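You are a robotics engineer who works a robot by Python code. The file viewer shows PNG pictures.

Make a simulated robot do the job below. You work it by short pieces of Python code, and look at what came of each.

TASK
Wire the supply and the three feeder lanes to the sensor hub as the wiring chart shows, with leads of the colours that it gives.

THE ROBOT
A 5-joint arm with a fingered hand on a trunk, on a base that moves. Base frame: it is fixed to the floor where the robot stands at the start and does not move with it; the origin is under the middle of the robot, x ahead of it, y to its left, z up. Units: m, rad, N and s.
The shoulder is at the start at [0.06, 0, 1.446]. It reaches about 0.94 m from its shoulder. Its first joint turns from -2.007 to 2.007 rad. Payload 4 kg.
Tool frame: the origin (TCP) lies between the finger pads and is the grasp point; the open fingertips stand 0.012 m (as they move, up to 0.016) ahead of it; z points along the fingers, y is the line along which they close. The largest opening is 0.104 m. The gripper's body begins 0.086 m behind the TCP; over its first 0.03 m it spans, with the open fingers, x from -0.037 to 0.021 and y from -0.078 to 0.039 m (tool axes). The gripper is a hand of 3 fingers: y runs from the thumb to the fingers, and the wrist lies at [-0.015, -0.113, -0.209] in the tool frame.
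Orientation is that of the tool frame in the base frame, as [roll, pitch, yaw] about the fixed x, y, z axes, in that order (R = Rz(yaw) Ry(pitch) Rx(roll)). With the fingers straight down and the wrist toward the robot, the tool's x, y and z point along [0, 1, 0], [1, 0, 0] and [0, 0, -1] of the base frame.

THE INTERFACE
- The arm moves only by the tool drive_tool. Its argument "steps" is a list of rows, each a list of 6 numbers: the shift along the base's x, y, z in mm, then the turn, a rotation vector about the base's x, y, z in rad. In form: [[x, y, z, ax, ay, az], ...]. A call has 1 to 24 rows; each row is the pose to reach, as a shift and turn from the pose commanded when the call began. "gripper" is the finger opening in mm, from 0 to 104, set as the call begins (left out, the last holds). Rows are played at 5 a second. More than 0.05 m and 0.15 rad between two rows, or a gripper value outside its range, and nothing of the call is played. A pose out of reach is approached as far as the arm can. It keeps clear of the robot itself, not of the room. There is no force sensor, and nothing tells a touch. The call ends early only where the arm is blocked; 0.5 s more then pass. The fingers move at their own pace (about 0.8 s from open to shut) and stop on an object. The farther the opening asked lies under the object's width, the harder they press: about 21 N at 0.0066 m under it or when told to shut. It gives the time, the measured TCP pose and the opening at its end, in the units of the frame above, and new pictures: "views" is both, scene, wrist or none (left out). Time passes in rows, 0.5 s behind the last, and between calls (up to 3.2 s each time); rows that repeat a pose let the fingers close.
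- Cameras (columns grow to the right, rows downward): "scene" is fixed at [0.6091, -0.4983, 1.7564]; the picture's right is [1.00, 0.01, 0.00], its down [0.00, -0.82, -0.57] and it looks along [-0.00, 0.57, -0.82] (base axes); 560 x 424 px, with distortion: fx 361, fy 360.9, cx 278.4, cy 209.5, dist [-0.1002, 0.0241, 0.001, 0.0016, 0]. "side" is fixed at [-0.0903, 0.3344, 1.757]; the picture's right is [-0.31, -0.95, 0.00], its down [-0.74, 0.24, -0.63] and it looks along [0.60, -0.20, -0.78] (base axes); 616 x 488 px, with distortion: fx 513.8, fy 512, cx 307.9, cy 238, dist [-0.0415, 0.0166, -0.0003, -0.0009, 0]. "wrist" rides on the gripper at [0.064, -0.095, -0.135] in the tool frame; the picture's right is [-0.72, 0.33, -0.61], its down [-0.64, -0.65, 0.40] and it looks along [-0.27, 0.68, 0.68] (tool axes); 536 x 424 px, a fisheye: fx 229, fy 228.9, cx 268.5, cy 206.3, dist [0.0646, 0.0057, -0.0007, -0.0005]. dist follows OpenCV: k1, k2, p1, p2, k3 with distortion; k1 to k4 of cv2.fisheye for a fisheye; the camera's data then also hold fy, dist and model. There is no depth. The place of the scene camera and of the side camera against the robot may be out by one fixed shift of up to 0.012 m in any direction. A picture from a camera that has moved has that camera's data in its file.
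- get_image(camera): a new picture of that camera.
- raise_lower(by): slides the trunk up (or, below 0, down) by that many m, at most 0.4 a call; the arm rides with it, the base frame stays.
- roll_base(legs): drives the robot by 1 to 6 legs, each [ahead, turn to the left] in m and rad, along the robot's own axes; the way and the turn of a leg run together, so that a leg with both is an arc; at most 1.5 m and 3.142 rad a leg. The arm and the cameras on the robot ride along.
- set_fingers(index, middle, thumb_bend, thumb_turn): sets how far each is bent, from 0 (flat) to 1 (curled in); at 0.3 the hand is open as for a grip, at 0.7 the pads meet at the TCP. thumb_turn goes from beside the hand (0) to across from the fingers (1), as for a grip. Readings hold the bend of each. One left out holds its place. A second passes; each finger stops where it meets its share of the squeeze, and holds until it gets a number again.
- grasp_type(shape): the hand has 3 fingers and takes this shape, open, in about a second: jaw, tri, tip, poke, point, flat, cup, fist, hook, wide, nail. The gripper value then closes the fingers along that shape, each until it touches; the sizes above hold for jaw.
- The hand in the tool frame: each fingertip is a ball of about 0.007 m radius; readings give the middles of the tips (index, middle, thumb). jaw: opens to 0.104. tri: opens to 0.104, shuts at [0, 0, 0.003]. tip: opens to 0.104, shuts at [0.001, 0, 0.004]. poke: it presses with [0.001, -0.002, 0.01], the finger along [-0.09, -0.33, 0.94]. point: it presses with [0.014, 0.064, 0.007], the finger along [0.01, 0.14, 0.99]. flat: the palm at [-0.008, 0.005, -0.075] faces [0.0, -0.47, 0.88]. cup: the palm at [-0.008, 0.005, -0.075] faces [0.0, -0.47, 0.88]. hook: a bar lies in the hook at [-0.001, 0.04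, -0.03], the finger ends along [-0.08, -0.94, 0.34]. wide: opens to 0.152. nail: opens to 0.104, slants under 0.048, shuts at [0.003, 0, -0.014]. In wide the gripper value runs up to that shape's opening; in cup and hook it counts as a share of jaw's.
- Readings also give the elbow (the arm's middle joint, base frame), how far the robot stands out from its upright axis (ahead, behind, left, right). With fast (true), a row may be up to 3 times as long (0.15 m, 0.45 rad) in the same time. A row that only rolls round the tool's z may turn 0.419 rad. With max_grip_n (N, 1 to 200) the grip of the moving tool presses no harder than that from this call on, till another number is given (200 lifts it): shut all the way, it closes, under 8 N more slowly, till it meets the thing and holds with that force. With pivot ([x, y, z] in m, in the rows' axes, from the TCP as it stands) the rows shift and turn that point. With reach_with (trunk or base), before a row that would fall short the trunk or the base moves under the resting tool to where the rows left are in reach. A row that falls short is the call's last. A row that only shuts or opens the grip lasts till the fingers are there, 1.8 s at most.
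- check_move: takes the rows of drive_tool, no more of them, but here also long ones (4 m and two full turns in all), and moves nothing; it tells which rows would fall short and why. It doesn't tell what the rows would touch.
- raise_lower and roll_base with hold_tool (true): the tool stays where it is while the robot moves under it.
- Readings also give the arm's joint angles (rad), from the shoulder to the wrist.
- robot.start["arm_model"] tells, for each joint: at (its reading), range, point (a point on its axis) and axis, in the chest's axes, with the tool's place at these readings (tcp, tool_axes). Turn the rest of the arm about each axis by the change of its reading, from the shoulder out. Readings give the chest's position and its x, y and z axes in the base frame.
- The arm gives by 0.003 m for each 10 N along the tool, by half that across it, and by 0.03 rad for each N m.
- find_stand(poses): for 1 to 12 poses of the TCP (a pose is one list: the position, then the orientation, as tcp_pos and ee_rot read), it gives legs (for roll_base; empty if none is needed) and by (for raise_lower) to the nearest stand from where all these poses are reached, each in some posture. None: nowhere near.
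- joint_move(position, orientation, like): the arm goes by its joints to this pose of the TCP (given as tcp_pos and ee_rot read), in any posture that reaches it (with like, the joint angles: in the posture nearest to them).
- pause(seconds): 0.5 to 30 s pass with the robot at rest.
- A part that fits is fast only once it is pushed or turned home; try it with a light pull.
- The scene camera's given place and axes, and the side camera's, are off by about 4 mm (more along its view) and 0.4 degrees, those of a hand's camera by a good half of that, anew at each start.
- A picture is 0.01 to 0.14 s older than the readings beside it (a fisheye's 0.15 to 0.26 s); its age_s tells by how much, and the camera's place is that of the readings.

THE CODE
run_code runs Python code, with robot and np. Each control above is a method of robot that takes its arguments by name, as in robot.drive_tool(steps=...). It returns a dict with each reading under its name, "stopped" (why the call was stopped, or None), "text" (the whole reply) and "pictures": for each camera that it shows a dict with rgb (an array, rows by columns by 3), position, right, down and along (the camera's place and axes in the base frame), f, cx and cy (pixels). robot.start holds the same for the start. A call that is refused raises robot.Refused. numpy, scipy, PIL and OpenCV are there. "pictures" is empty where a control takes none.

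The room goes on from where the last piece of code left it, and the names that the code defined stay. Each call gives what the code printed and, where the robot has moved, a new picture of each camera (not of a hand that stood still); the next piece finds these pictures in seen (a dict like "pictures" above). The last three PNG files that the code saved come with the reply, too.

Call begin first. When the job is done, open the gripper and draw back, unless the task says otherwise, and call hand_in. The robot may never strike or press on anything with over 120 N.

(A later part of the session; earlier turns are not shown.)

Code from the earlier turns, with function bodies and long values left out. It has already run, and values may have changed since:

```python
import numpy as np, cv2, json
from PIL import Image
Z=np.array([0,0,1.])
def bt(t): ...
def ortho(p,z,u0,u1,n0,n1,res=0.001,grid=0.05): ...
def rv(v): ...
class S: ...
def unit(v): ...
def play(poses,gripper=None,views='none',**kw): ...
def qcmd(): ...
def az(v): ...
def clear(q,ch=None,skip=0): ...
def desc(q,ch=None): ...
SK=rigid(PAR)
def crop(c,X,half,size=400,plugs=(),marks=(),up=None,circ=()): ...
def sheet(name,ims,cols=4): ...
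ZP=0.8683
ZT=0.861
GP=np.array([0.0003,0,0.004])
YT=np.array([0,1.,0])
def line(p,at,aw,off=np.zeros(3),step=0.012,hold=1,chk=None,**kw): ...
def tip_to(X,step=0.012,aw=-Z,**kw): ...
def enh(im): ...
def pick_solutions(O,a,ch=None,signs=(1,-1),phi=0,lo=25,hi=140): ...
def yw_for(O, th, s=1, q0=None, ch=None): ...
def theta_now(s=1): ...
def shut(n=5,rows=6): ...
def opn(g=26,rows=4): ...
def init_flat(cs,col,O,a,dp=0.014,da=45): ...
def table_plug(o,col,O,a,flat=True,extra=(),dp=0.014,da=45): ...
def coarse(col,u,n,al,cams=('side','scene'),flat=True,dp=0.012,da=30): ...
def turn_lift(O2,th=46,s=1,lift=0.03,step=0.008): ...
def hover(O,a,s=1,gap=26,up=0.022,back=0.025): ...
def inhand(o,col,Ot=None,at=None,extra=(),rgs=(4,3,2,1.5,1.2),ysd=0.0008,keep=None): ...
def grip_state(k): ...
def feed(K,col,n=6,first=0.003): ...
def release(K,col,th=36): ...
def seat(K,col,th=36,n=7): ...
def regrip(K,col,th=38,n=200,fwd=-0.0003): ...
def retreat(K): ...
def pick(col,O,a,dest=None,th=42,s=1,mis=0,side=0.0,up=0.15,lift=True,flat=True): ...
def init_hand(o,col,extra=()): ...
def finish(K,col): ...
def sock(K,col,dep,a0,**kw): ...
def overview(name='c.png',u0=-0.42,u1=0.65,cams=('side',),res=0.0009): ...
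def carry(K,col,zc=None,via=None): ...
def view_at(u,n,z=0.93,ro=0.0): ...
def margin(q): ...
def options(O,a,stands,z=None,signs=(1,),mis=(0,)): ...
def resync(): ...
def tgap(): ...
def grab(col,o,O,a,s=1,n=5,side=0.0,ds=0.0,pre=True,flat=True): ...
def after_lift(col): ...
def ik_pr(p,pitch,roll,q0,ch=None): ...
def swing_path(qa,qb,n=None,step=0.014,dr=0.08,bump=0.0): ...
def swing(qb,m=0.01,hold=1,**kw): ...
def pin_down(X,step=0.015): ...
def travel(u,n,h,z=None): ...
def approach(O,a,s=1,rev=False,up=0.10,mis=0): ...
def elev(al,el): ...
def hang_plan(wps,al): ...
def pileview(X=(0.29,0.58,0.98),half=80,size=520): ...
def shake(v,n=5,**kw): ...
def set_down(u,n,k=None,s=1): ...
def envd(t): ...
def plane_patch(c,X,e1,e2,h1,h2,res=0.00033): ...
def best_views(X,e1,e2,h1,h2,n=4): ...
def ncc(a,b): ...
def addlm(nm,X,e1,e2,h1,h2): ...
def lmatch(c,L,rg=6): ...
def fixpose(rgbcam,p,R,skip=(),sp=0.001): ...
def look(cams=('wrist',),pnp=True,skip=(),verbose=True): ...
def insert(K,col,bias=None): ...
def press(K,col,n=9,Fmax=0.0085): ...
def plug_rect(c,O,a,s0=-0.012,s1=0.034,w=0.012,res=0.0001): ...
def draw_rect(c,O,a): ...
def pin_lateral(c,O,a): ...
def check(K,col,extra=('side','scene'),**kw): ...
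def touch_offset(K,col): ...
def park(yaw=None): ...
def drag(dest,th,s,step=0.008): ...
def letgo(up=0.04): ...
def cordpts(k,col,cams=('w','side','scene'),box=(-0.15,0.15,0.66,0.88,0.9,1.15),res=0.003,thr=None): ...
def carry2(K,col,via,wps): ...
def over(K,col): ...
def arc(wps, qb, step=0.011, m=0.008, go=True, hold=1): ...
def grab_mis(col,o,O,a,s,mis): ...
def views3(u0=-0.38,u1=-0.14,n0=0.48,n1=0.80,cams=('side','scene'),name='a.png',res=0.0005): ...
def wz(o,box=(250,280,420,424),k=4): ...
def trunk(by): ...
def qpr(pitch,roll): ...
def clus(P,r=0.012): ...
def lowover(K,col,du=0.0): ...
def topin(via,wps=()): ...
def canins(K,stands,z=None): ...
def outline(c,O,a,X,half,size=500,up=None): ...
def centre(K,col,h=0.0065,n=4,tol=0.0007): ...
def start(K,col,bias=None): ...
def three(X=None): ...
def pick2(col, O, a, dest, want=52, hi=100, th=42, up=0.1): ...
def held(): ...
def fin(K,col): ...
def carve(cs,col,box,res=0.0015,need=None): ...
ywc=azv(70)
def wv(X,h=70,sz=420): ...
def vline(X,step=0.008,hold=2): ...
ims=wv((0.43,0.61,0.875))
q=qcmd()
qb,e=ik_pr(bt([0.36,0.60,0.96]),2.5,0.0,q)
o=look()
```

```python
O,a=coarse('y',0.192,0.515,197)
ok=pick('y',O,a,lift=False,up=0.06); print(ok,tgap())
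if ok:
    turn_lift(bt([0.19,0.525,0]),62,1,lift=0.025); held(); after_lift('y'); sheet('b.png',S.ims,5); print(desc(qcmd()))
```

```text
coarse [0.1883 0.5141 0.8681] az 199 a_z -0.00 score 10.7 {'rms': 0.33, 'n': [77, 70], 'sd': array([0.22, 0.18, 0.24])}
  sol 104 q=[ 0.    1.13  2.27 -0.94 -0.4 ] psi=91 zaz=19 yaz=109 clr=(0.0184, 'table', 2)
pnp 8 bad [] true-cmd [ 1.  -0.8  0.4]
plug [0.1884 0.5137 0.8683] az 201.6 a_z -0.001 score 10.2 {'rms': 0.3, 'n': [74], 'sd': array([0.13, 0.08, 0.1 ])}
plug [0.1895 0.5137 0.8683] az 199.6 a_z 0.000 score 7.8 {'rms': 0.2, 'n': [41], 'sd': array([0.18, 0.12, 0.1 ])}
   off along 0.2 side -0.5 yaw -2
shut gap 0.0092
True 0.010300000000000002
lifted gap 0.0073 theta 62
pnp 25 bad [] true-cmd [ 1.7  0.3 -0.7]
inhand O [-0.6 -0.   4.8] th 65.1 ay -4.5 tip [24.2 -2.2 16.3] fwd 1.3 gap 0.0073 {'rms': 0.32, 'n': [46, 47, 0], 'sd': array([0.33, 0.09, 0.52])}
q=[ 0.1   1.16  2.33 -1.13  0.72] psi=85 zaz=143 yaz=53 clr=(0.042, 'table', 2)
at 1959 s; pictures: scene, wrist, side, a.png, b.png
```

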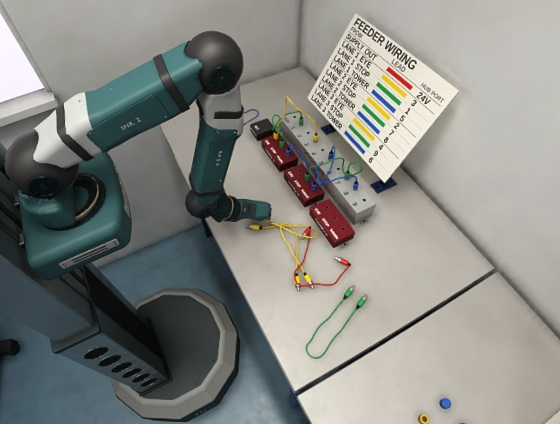

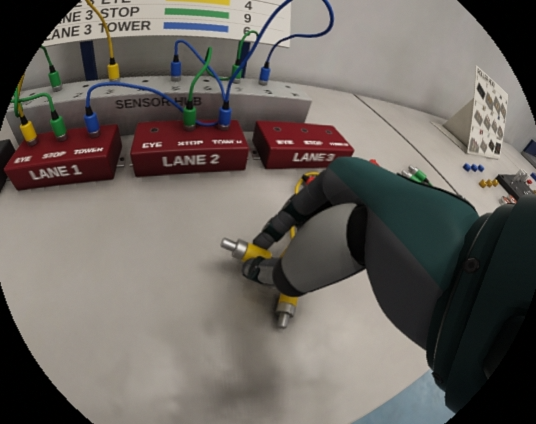

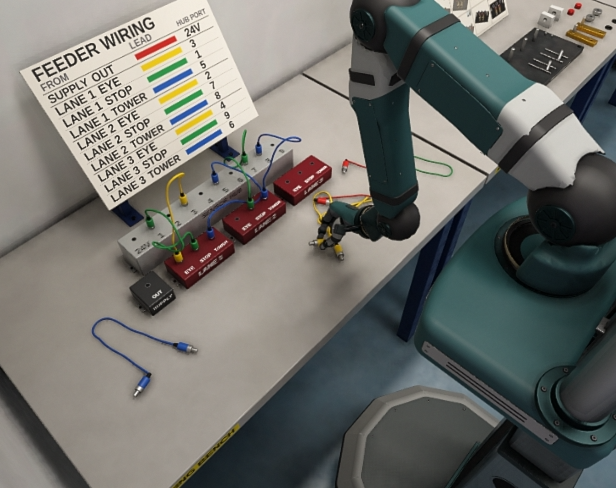

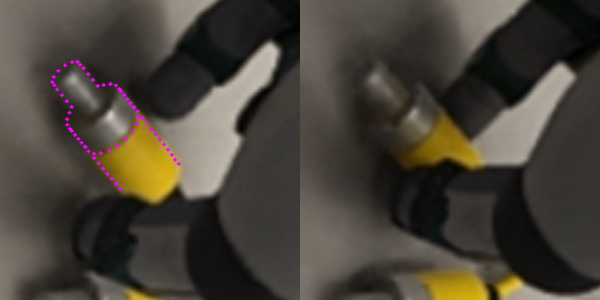

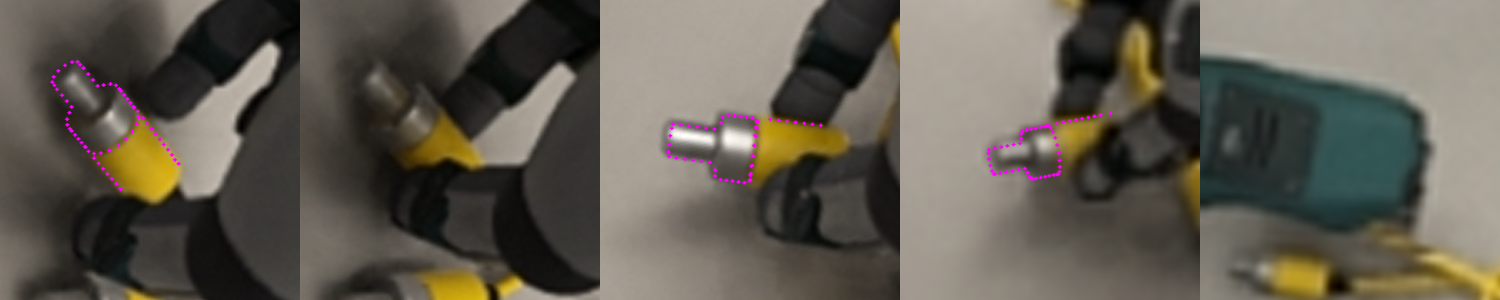

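```python
ims=[]
arc([(0.205,0.56,0.96,0.5),(0.20,0.61,1.0,1)],qpr(2.2,0.75),step=0.008,m=0.02); held(); ims+=wv((0.27,0.62,0.91),80)
arc([(0.13,0.615,0.975,0.5),(0.06,0.605,0.93,1)],qpr(2.4,0.7),step=0.008,m=0.015); held(); ims+=wv((0.25,0.61,0.89),80)
sheet('a.png',ims,3)
```

```text
arc 19 (0.0484, 'table', 2) margin 0.19
arc 21 (0.0445, 'lanes', 2) margin 0.25
at 1969 s; pictures: scene, wrist, side, a.png
```

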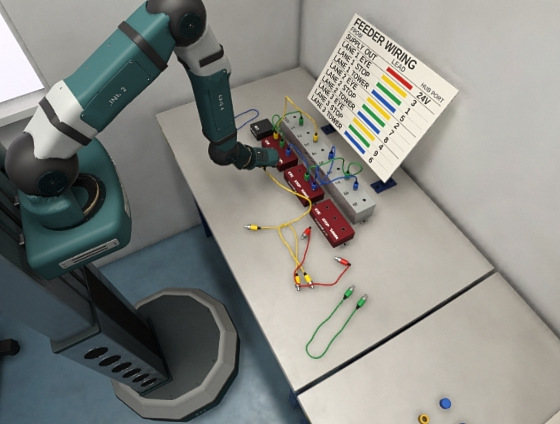

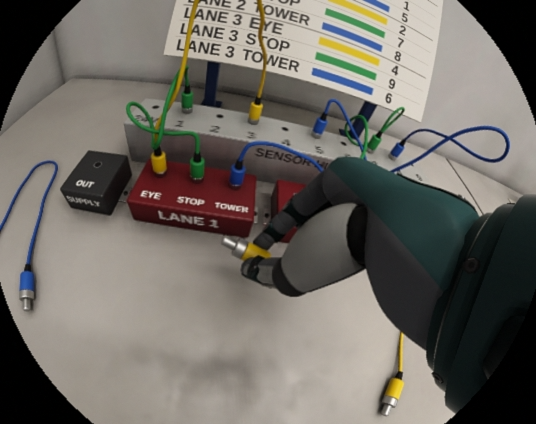

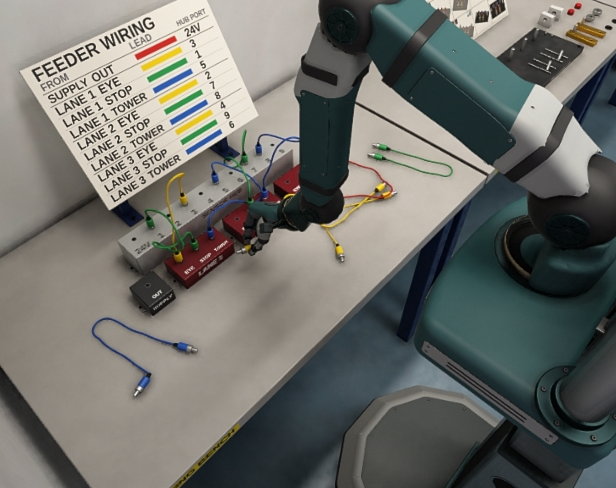

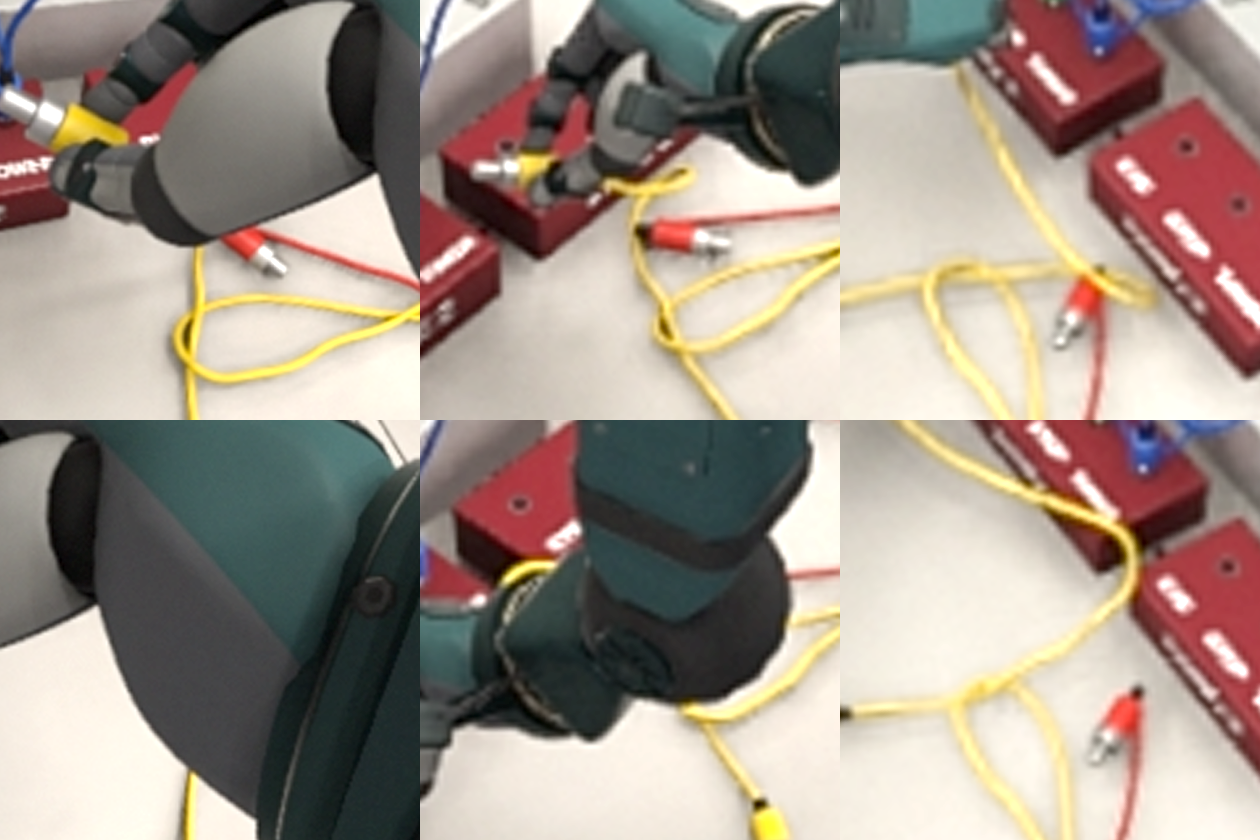

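```python
G=bt([0.015,0.58,ZP+0.0008]); yw,a2,q=yw_for(G,68,1); print(az(a2),desc(q))
arc([(0.015,0.58,0.895,1)],q,step=0.008,m=0.01); line(G+Z*0.008,YT,yw,GP,0.008,hold=0); line(G,YT,yw,GP,0.004,hold=1); S.G=G; letgo(0.07)
q=qcmd(); qb,e=ik_pr(bt([0.29,0.60,0.95]),2.5,0.0,q); swing(qb,step=0.02); o=look()
Image.fromarray(ortho(o['w'],ZT+0.005,0.12,0.50,0.44,0.68,0.0004)).save('b.png')
qb,e=ik_pr(bt([0.30,0.62,0.94]),2.3,-0.9,q); swing(qb,step=0.02); o2=look()
Image.fromarray(ortho(o2['w'],ZT+0.005,0.12,0.50,0.44,0.68,0.0004)).save('a.png')
park(-0.3); overview()
```

```text
170.80867417956722 q=[-0.29  1.17  2.03 -0.8   0.59] psi=107 zaz=171 yaz=81 clr=(0.0184, 'table', 2)
arc 8 (0.0397, 'lanes', 2) margin 0.45
pnp 21 bad [] true-cmd [ 3.  -0.  -0.4]
pnp 14 bad [] true-cmd [1.1 0.2 0.2]
at 1987 s; pictures: scene, wrist, side, b.png, a.png, c.png
```

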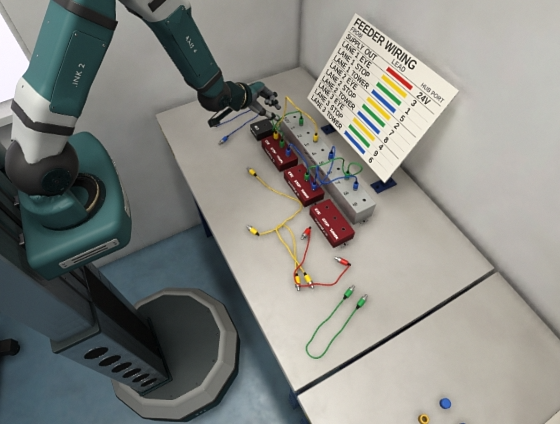

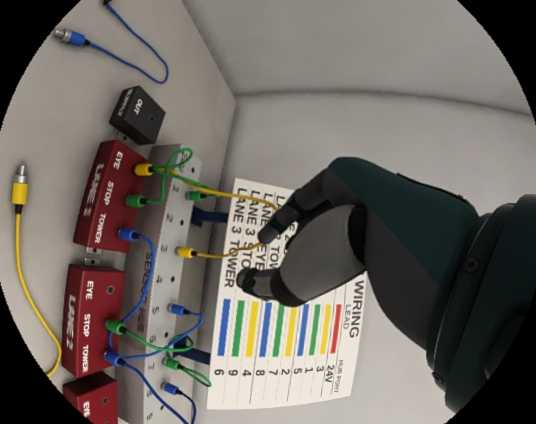

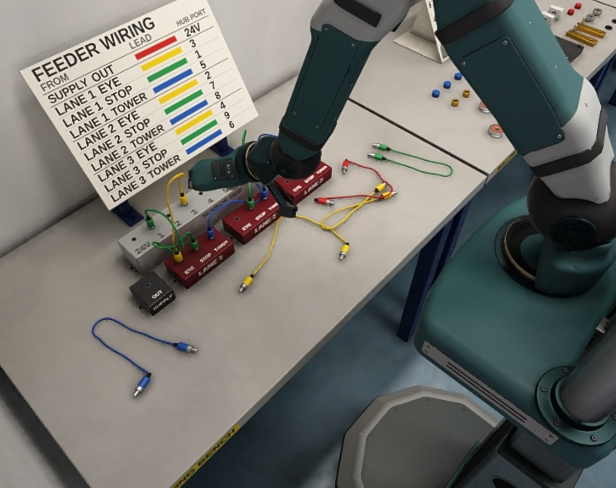

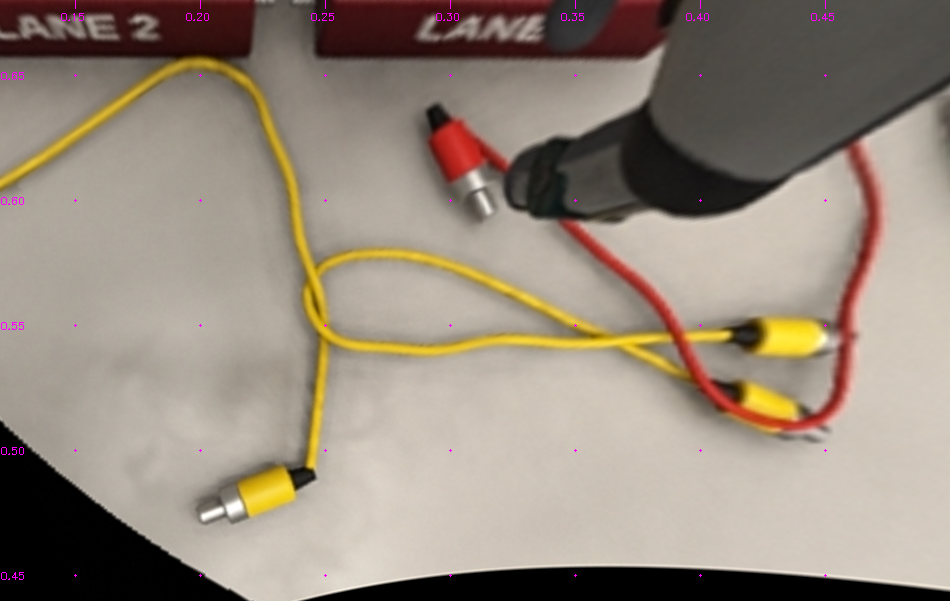

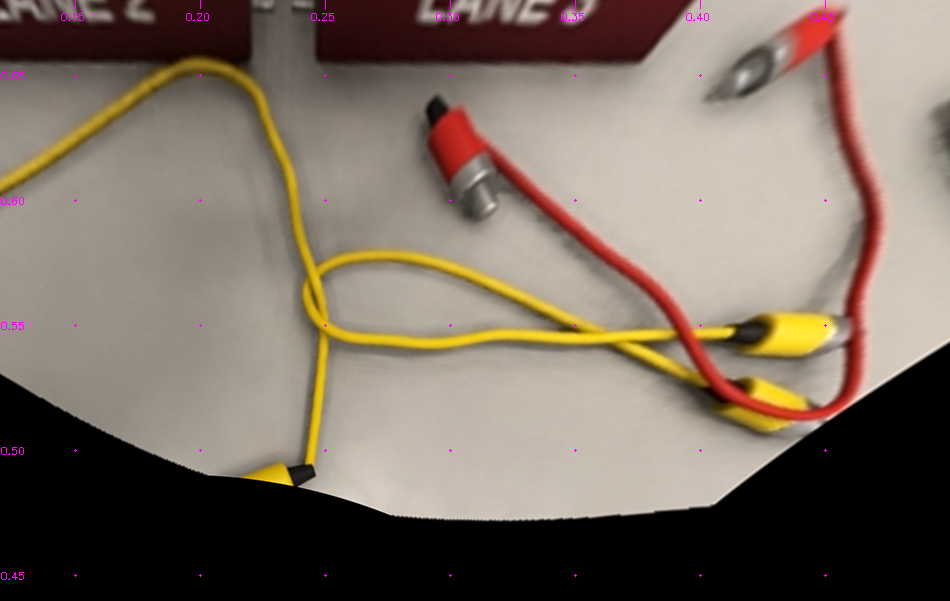

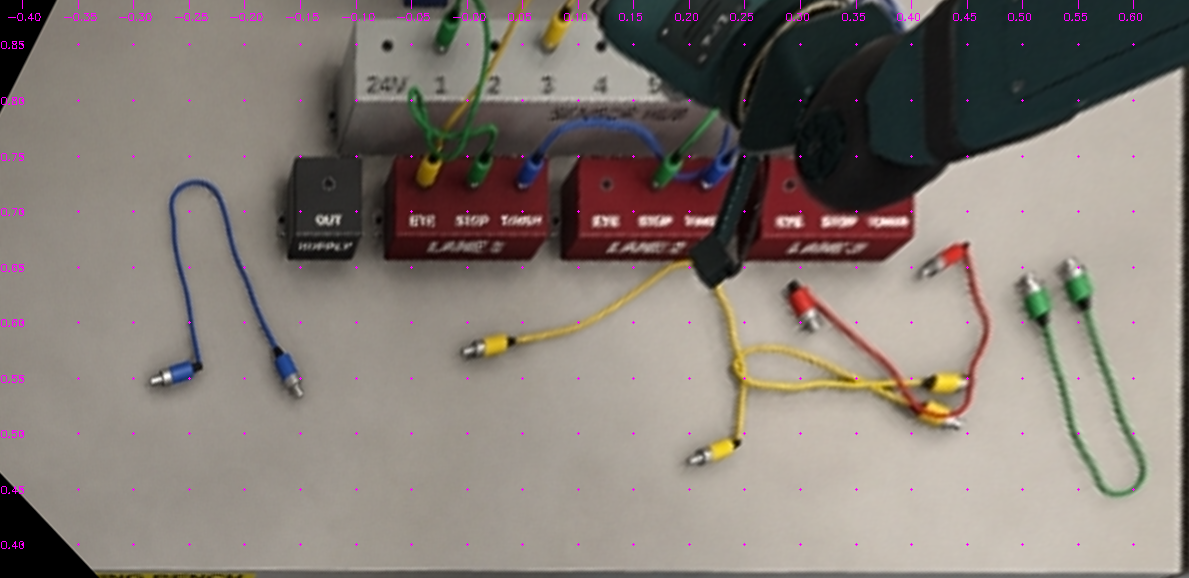

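```python
O,a=coarse('b',-0.163,0.555,290)
for m in (-20,-25,-30,-35):
    for s,th,q,yw in pick_solutions(O,rv(Z*np.radians(m))@a,signs=(1,),lo=30,hi=150): print(m,s,round(th),'%.2f'%margin(q),desc(q))
O1,a1=coarse('b',-0.26,0.553,193)
for s,th,q,yw in pick_solutions(O1,a1,signs=(1,),lo=30,hi=150): print('B1',s,round(th),'%.2f'%margin(q),desc(q))
```

```text
coarse [-0.1626  0.559   0.8679] az 298 a_z -0.01 score 17.7 {'rms': 0.25, 'n': [73, 85], 'sd': array([0.15, 0.16, 0.19])}
-30 1 141 0.72 q=[-0.72  1.31  1.85 -1.05 -1.11] psi=132 zaz=88 yaz=178 clr=(0.0111, 'table', 2)
-35 1 131 0.72 q=[-0.71  1.25  1.84 -0.88 -0.97] psi=132 zaz=83 yaz=173 clr=(0.0137, 'table', 2)
coarse [-0.2584  0.5546  0.8681] az 200 a_z -0.00 score 8.9 {'rms': 0.27, 'n': [76, 34], 'sd': array([0.2 , 0.16, 0.28])}
B1 1 71 1.00 q=[-0.75  1.26  1.56 -0.39  0.53] psi=133 zaz=-160 yaz=110 clr=(0.0178, 'table', 2)
at 1987 s; pictures: none, as the robot has not moved
```

```python
ok=pick('b',O,a,mis=-33,lift=False,up=0.10); print(ok,tgap())
if ok:
    turn_lift(bt([-0.14,0.555,0]),42,1); held(); after_lift('b'); sheet('a.png',S.ims,5); print(desc(qcmd()),tgap())
```

```text
sol 135 q=[-0.72  1.27  1.85 -0.94 -1.02] psi=132 zaz=85 yaz=175 clr=(0.0128, 'table', 2)
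pnp 1 bad [] true-cmd [ 0.7 -0.3 -0.3]
plug [-0.1621  0.5594  0.8683] az 296.3 a_z -0.000 score 9.1 {'rms': 0.21, 'n': [47], 'sd': array([0.17, 0.28, 0.1 ])}
shut gap 0.0092
True 0.011500000000000002
lifted gap 0.0085 theta 141
pnp 1 bad [] true-cmd [ 0.1  0.3 -0.3]
inhand O [ 0.  -2.2  6.4] th 141.6 ay -3.0 tip [ 17.   -3.6 -15.1] fwd 1.1 gap 0.0085 {'rms': 0.26, 'n': [42, 25, 38], 'sd': array([0.25, 0.25, 0.16])}
q=[-0.7   1.22  1.98 -1.1  -1.12] psi=131 zaz=87 yaz=177 clr=(0.0424, 'table', 2) 0.011399999999999999
at 2005 s; pictures: scene, wrist, side, a.png
```

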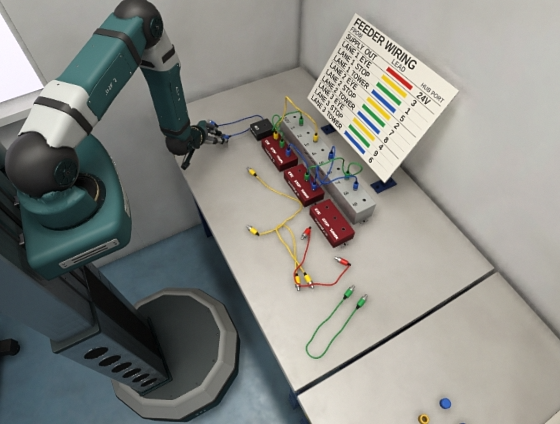

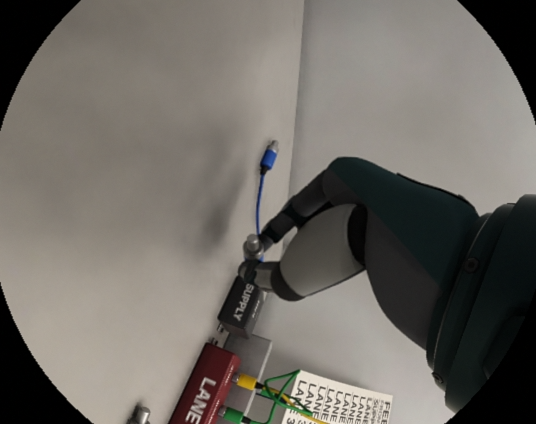

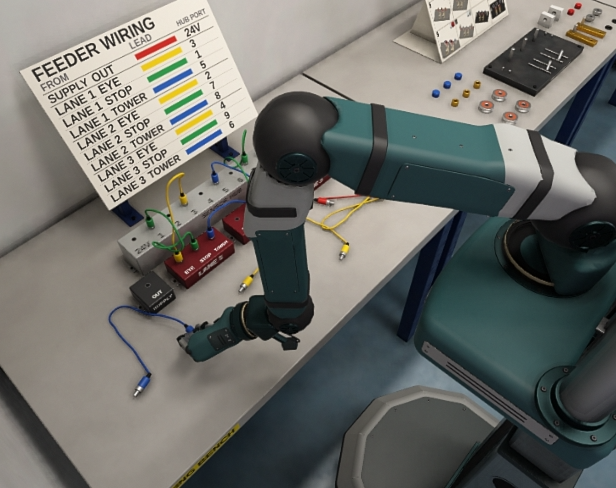

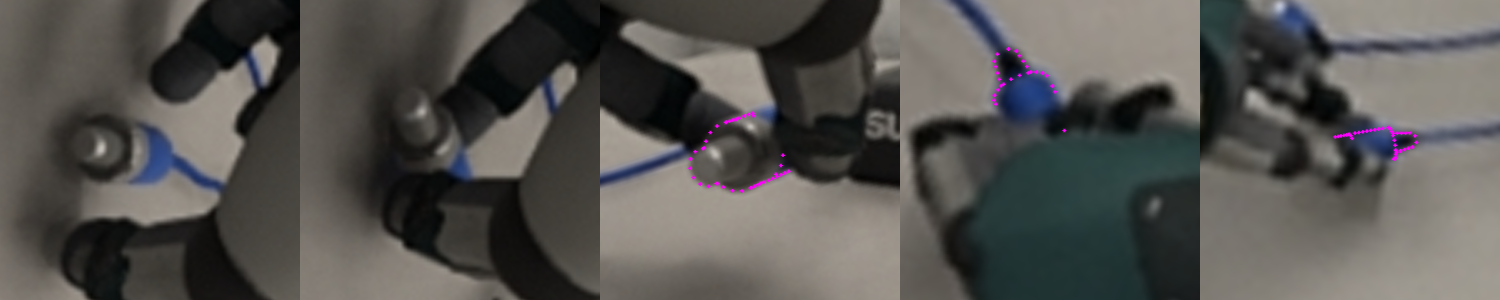

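```python
_yw_for=yw_for
def yw_for(O,th,s=1,q0=None,ch=None):
    q=(qcmd() if q0 is None else q0).copy()
    if abs(q[4])<1.6:
        q,_=ik_pr(O,2.45,s*np.radians(90-th)*1.2,q)
    return _yw_for(O,th,s,q,ch)
yw=unit(np.r_[S.Rc[:2,1],0]); G=S.G.copy(); G[:2]=bt([-0.14,0.555,0])[:2]; S.G=G
line(G+Z*0.008,YT,yw,GP,0.008,hold=0); line(G,YT,yw,GP,0.004,hold=1)
drag((-0.13,0.553),90,1); print(theta_now())
turn_lift(bt([-0.12,0.55,0]),42,1); held(); S.ims=[]; after_lift('b'); sheet('a.png',S.ims,5); print(desc(qcmd()),tgap())
```

```text
90.00326671308504
lifted gap 0.0061 theta 42
pnp 6 bad [] true-cmd [-0.4  0.2 -0.4]
inhand O [-2.4 -3.3  1.2] th 46.9 ay -10.7 tip [17.3 -8.4 19.5] fwd 0.5 gap 0.0061 {'rms': 0.34, 'n': [41, 51, 0], 'sd': array([0.21, 0.26, 0.39])}
q=[-0.54  1.26  2.01 -1.14  1.07] psi=122 zaz=167 yaz=77 clr=(0.0374, 'table', 5) 0.007400000000000002
at 2021 s; pictures: scene, wrist, side, a.png
```

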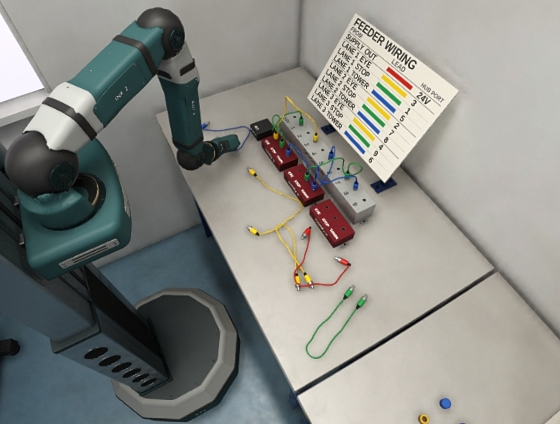

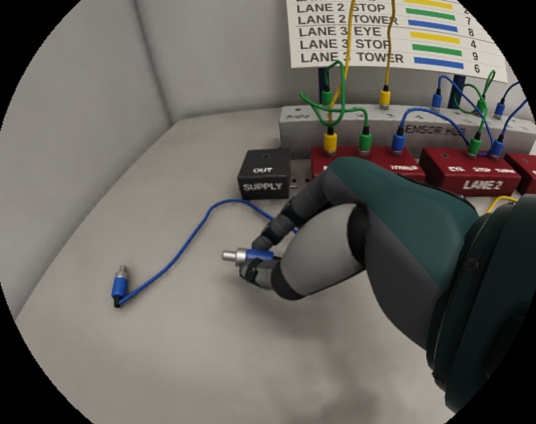

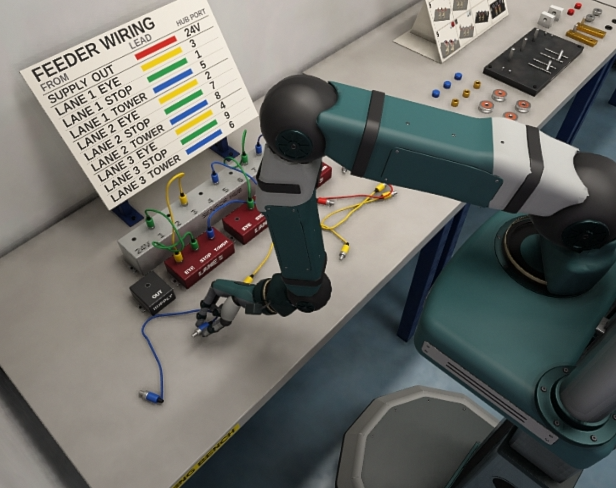

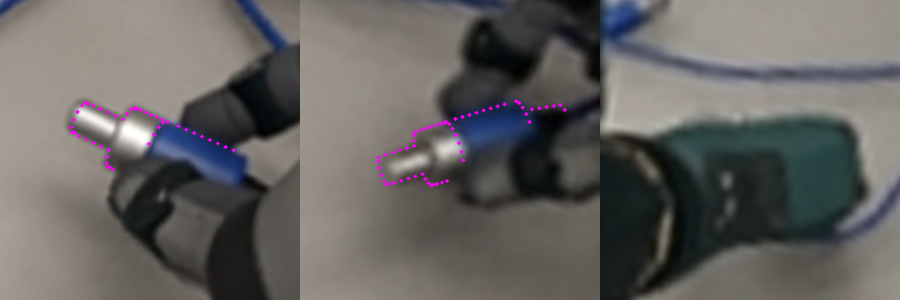

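```python
K='6'; S.K=K
topin((-0.09,0.55,0.94),[(0.08,0.54,0.96),(0.22,0.54,0.98)])
ims=pileview((0.03,0.58,0.9),110,500)
for w in [(0.15,0.62,1.01),(0.14,0.72,1.03),(0.16,0.785,1.01)]: tip_to(bt(w),0.012,hold=0,chk=0.01); held()
k=check(K,'b',keep=(0.0012,0.06),rgs=(5,4,3,2,1.5))
sheet('b.png',ims,2)
sheet('a.png',[enh(crop(k['w'],SK[K]+Z*0.04,75,700,[S.plug],up=Z,circ=[(SK[K],0.0045)])),enh(crop(k['scene'],SK[K]+Z*0.04,35,700,[S.plug],up=Z,circ=[(SK[K],0.0045)]))],2)
```

```text
q=[-0.62  1.05  2.2  -1.24 -0.92] psi=126 zaz=86 yaz=166 clr=(0.1029, 'table', 3)
pnp 15 bad [] true-cmd [-0.3 -0.7 -1. ]
inhand O [-2.4 -3.7  1.4] th 47.8 ay -13.1 tip [17.3 -9.9 19.3] fwd -0.2 gap 0.0059 {'rms': 0.33, 'n': [40, 0, 40], 'sd': array([0.26, 0.15, 0.13])}
  lat 0.2 q 1.78 tip-socket [-20.3 -15.2  82.4] axis [ 0.03  -0.043 -0.999]
at 2041 s; pictures: scene, wrist, side, b.png, a.png
```

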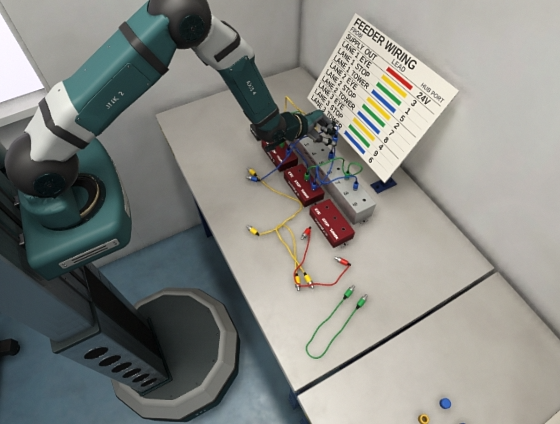

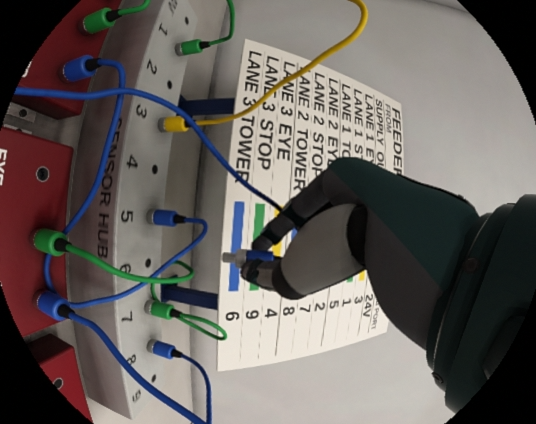

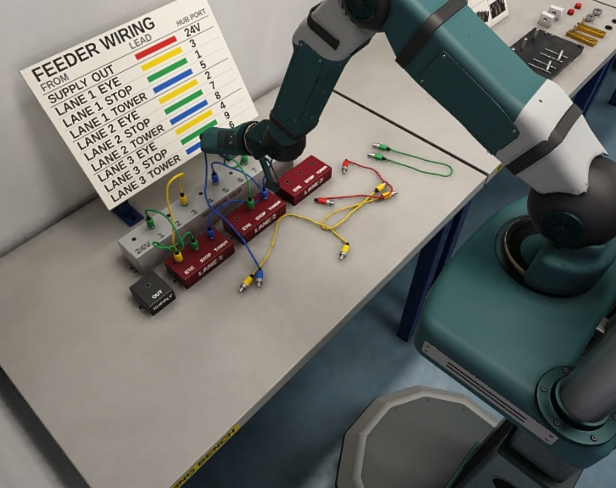

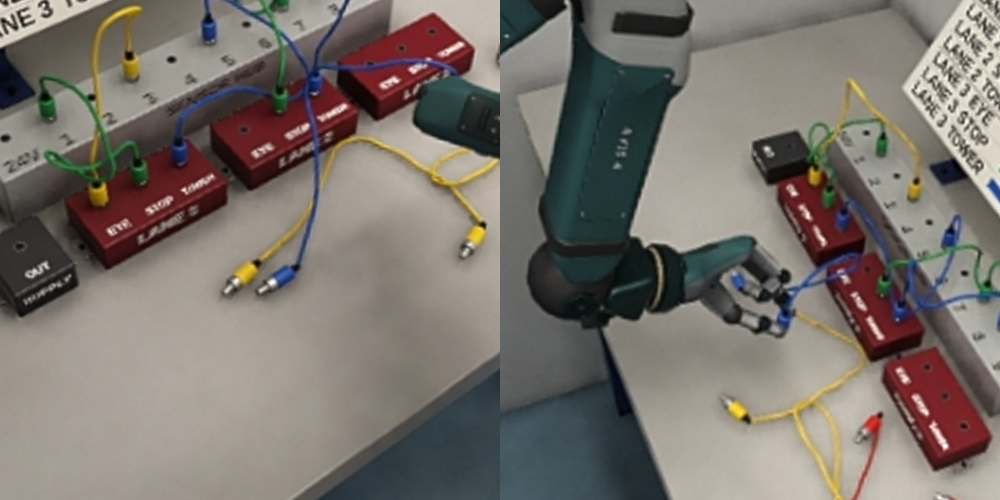

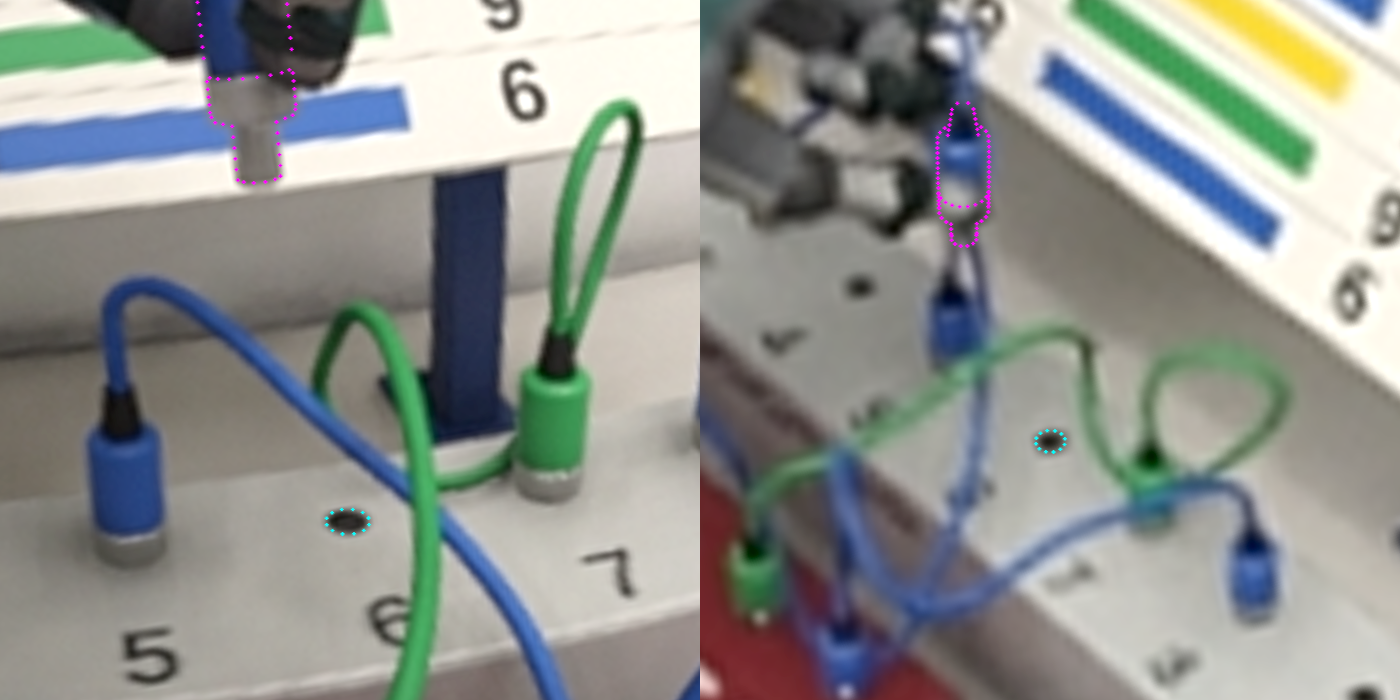

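```python
ims=[]
def peek2(K,col,chk=True,h=55):
    k=check(K,col,keep=(0.001,0.05)) if chk else look(('wrist','side','scene'),verbose=False)
    P=[S.plug] if chk else []
    return [enh(crop(k['w'],SK[K]+Z*0.025,h,500,P,up=Z,circ=[(SK[K],0.0045)])),enh(crop(k['scene'],SK[K]+Z*0.025,h*0.5,500,P,up=Z,circ=[(SK[K],0.0045)]))]
tip_to(bt([0.165,0.803,0.995])-S.e,0.006,chk=0.004,hold=0)
tip_to(bt([0.165,0.803,0.965])-S.e,0.005,chk=0.004,hold=2); held(); ims+=peek2(K,'b')
tip_to(bt([0.168,0.803,0.945])-S.e,0.005,chk=0.002,hold=2); held(); ims+=peek2(K,'b')
sheet('a.png',ims,4); print(clear(qcmd(),None,2))
```

```text
pnp 9 bad [] true-cmd [ 0.8 -0.4 -0.6]
inhand O [-2.6 -3.6  1.1] th 48.4 ay -13.6 tip [ 17.3 -10.   18.8] fwd -0.5 gap 0.0059 {'rms': 0.3, 'n': [36, 0, 37], 'sd': array([0.25, 0.16, 0.14])}
  lat 0.0 q 1.48 tip-socket [-15.3   4.8  39.3] axis [-0.003 -0.009 -1.   ]
pnp 7 bad [] true-cmd [0.3 0.3 0.3]
inhand O [-2.8 -4.   1.2] th 48.3 ay -13.6 tip [ 17.1 -10.4  18.9] fwd 0.3 gap 0.0036 {'rms': 0.32, 'n': [38, 0, 36], 'sd': array([0.25, 0.16, 0.14])}
  lat 0.2 q 1.91 tip-socket [-13.    5.4  19.4] axis [ 0.005  0.002 -1.   ]
(0.0226, 'plugs', 2)
at 2047 s; pictures: scene, wrist, side, a.png
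```

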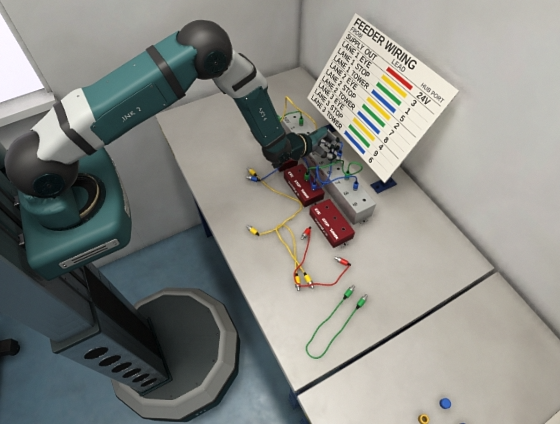

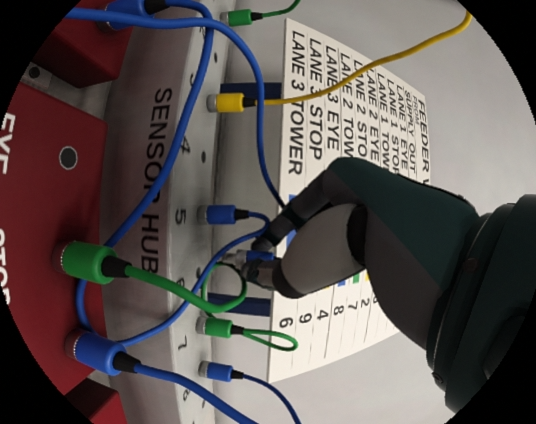

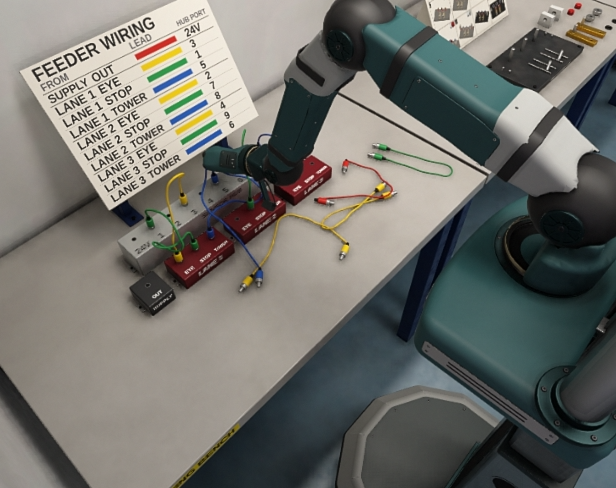

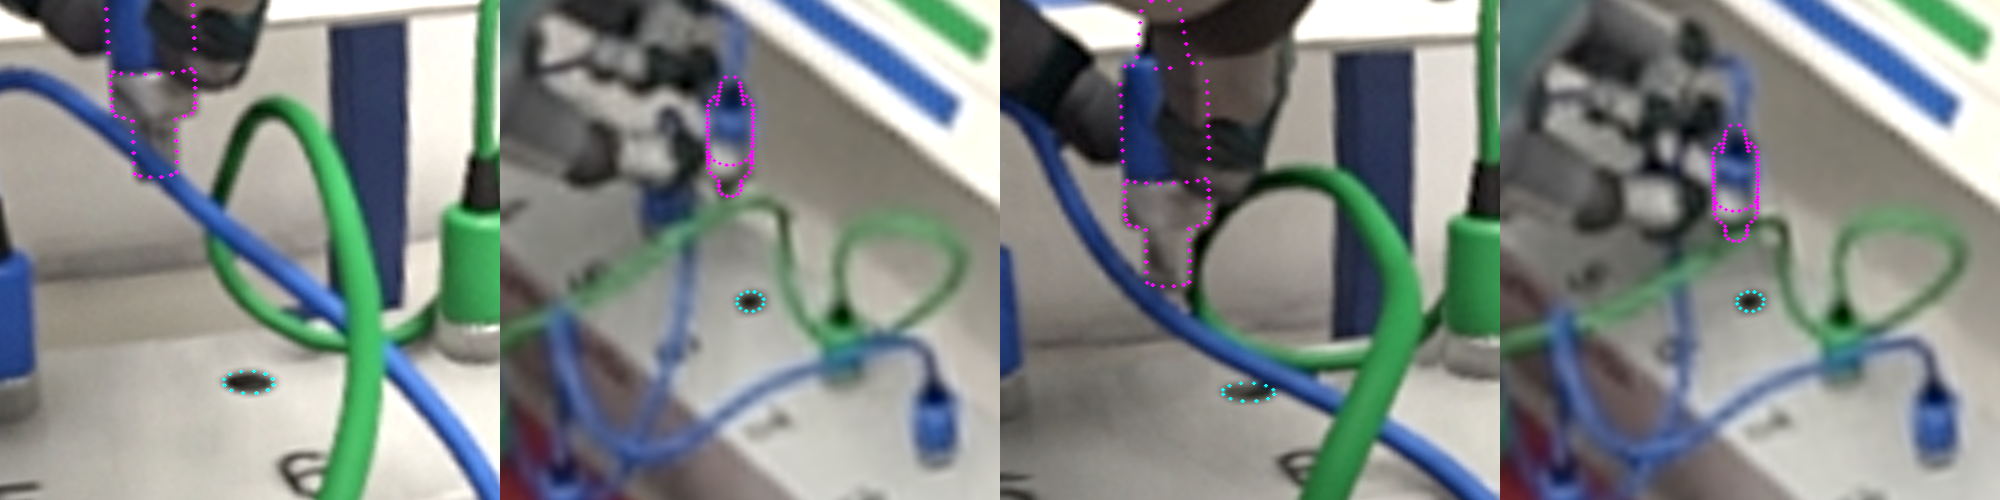

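```python
ims=[]
tip_to(bt([0.172,0.80,0.936])-S.e,0.004,chk=0.002,hold=0)
tip_to(SK[K]+Z*0.0065-S.e,0.004,chk=0.002,hold=2); held()
play([(S.pc,S.Rc)]*2,gripper=0,max_grip_n=8); held()
ims+=peek2(K,'b',h=45)
sheet('a.png',ims,4); print(clear(qcmd(),None,2),tgap())
```

```text
pnp 6 bad [] true-cmd [ 0.6 -0.1  0.2]
inhand O [-2.9 -3.5  1.8] th 47.1 ay -13.4 tip [16.7 -9.8 20. ] fwd 0.5 gap 0.0 {'rms': 0.3, 'n': [31, 0, 40], 'sd': array([0.27, 0.18, 0.15])}
  lat 0.0 q 1.86 tip-socket [0.3 1.  6.2] axis [ 0.007  0.022 -1.   ]
(0.0117, 'plugs', 2) 0.0066
at 2050 s; pictures: scene, wrist, side, a.png
```

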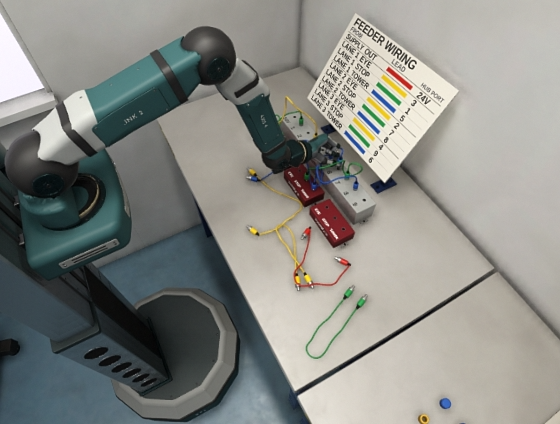

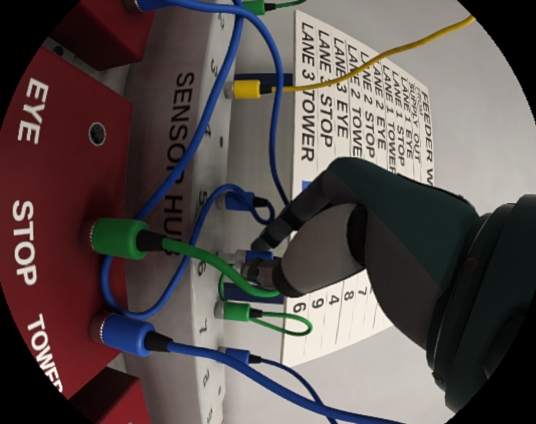

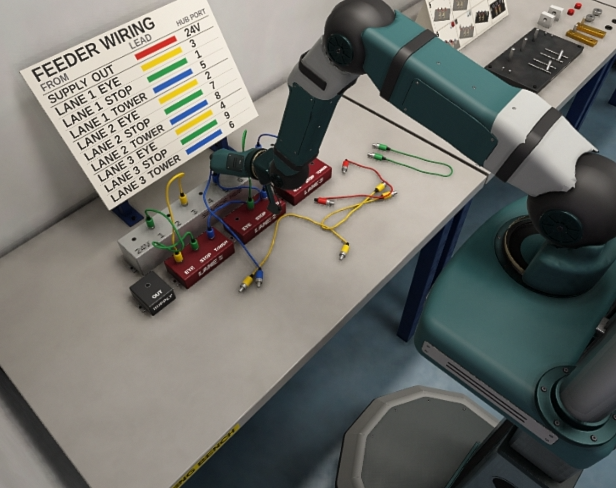

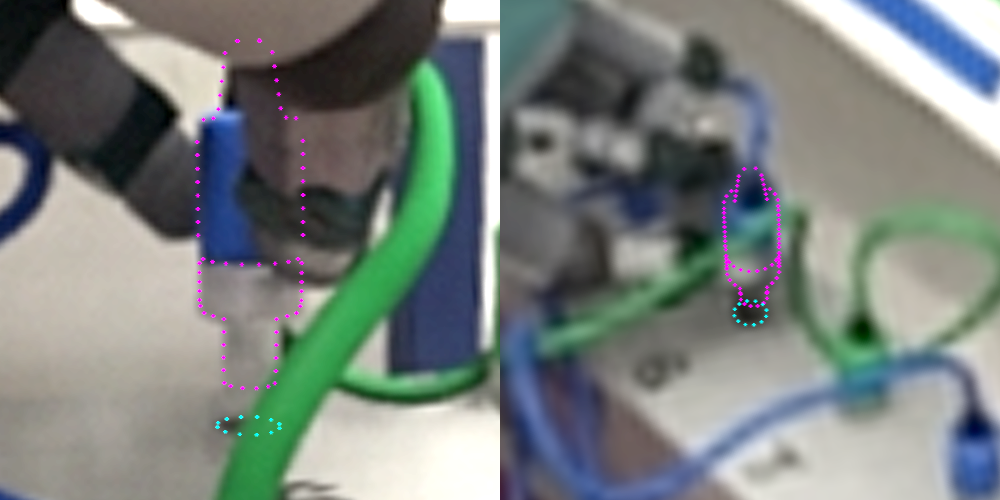

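```python
ok=start(K,'b'); print(ok)
sheet('b.png',S.ims[-6:]+[enh(crop(S.k['w'],SK[K]+Z*0.012,24,220,up=Z))],7)
```

```text
pnp 6 bad [] true-cmd [0.6 0.8 0.2]
inhand O [-2.9 -3.5  1.9] th 46.9 ay -13.2 tip [16.5 -9.8 20.1] fwd 0.7 gap 0.0 {'rms': 0.29, 'n': [34, 0, 40], 'sd': array([0.19, 0.13, 0.12])}
  lat 0.2 q 1.84 tip-socket [0.4 1.  6.6] axis [ 0.014  0.022 -1.   ]
pnp 6 bad [] true-cmd [ 0.4  0.9 -0.4]
inhand O [-3.  -3.4  1.9] th 46.3 ay -13.0 tip [16.3 -9.6 20.3] fwd 0.7 gap 0.0 {'rms': 0.29, 'n': [34, 0, 45], 'sd': array([0.19, 0.14, 0.12])}
  lat 0.2 q 1.83 tip-socket [-0.1  0.4  5.9] axis [ 0.018  0.031 -0.999]
 dep -0.7 lean 4,-7 give 1.9 pnp 5 al -3.2 fw 1.0 gap 0
   missed; tip off [ 1.4 -2.2  0. ]
pnp 7 bad ['fh-40'] true-cmd [ 0.8  0.7 -0.7]
inhand O [-3.9 -6.5  2.6] th 45.5 ay -11.4 tip [ 15.3 -11.9  21.4] fwd 1.0 gap 0.0 {'rms': 0.36, 'n': [29, 0, 52], 'sd': array([0.26, 0.16, 0.15])}
  lat -0.2 q 1.45 tip-socket [ 2.7 -0.7  5.8] axis [ 0.002  0.066 -0.998]
pnp 9 bad ['fh-40'] true-cmd [ 0.7 -0.1 -0.6]
inhand O [-3.9 -6.8  2.6] th 45.4 ay -10.9 tip [ 15.2 -12.   21.5] fwd 1.1 gap 0.0 {'rms': 0.27, 'n': [36, 0, 45], 'sd': array([0.19, 0.13, 0.13])}
  lat 0.4 q 1.52 tip-socket [ 0.6 -1.   6.5] axis [ 0.011  0.003 -1.   ]
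pnp 8 bad [] true-cmd [ 0.9 -0.1 -0.7]
inhand O [-4.  -7.   2.6] th 44.9 ay -10.8 tip [ 15.  -12.1  21.6] fwd 1.2 gap 0.0 {'rms': 0.26, 'n': [35, 0, 41], 'sd': array([0.2 , 0.12, 0.13])}
  lat 0.0 q 1.60 tip-socket [0.1 0.2 6.5] axis [ 0.004  0.014 -1.   ]
 dep 3.4 lean -4,6 give 0.8 pnp 7 al 0.5 fw 0.7 gap 0
 dep 5.8 lean -6,6 give 2.1 pnp 7 al 2.6 fw 0.5 gap 0
   kinematic depth 7.9
True
at 2074 s; pictures: scene, wrist, side, b.png
```

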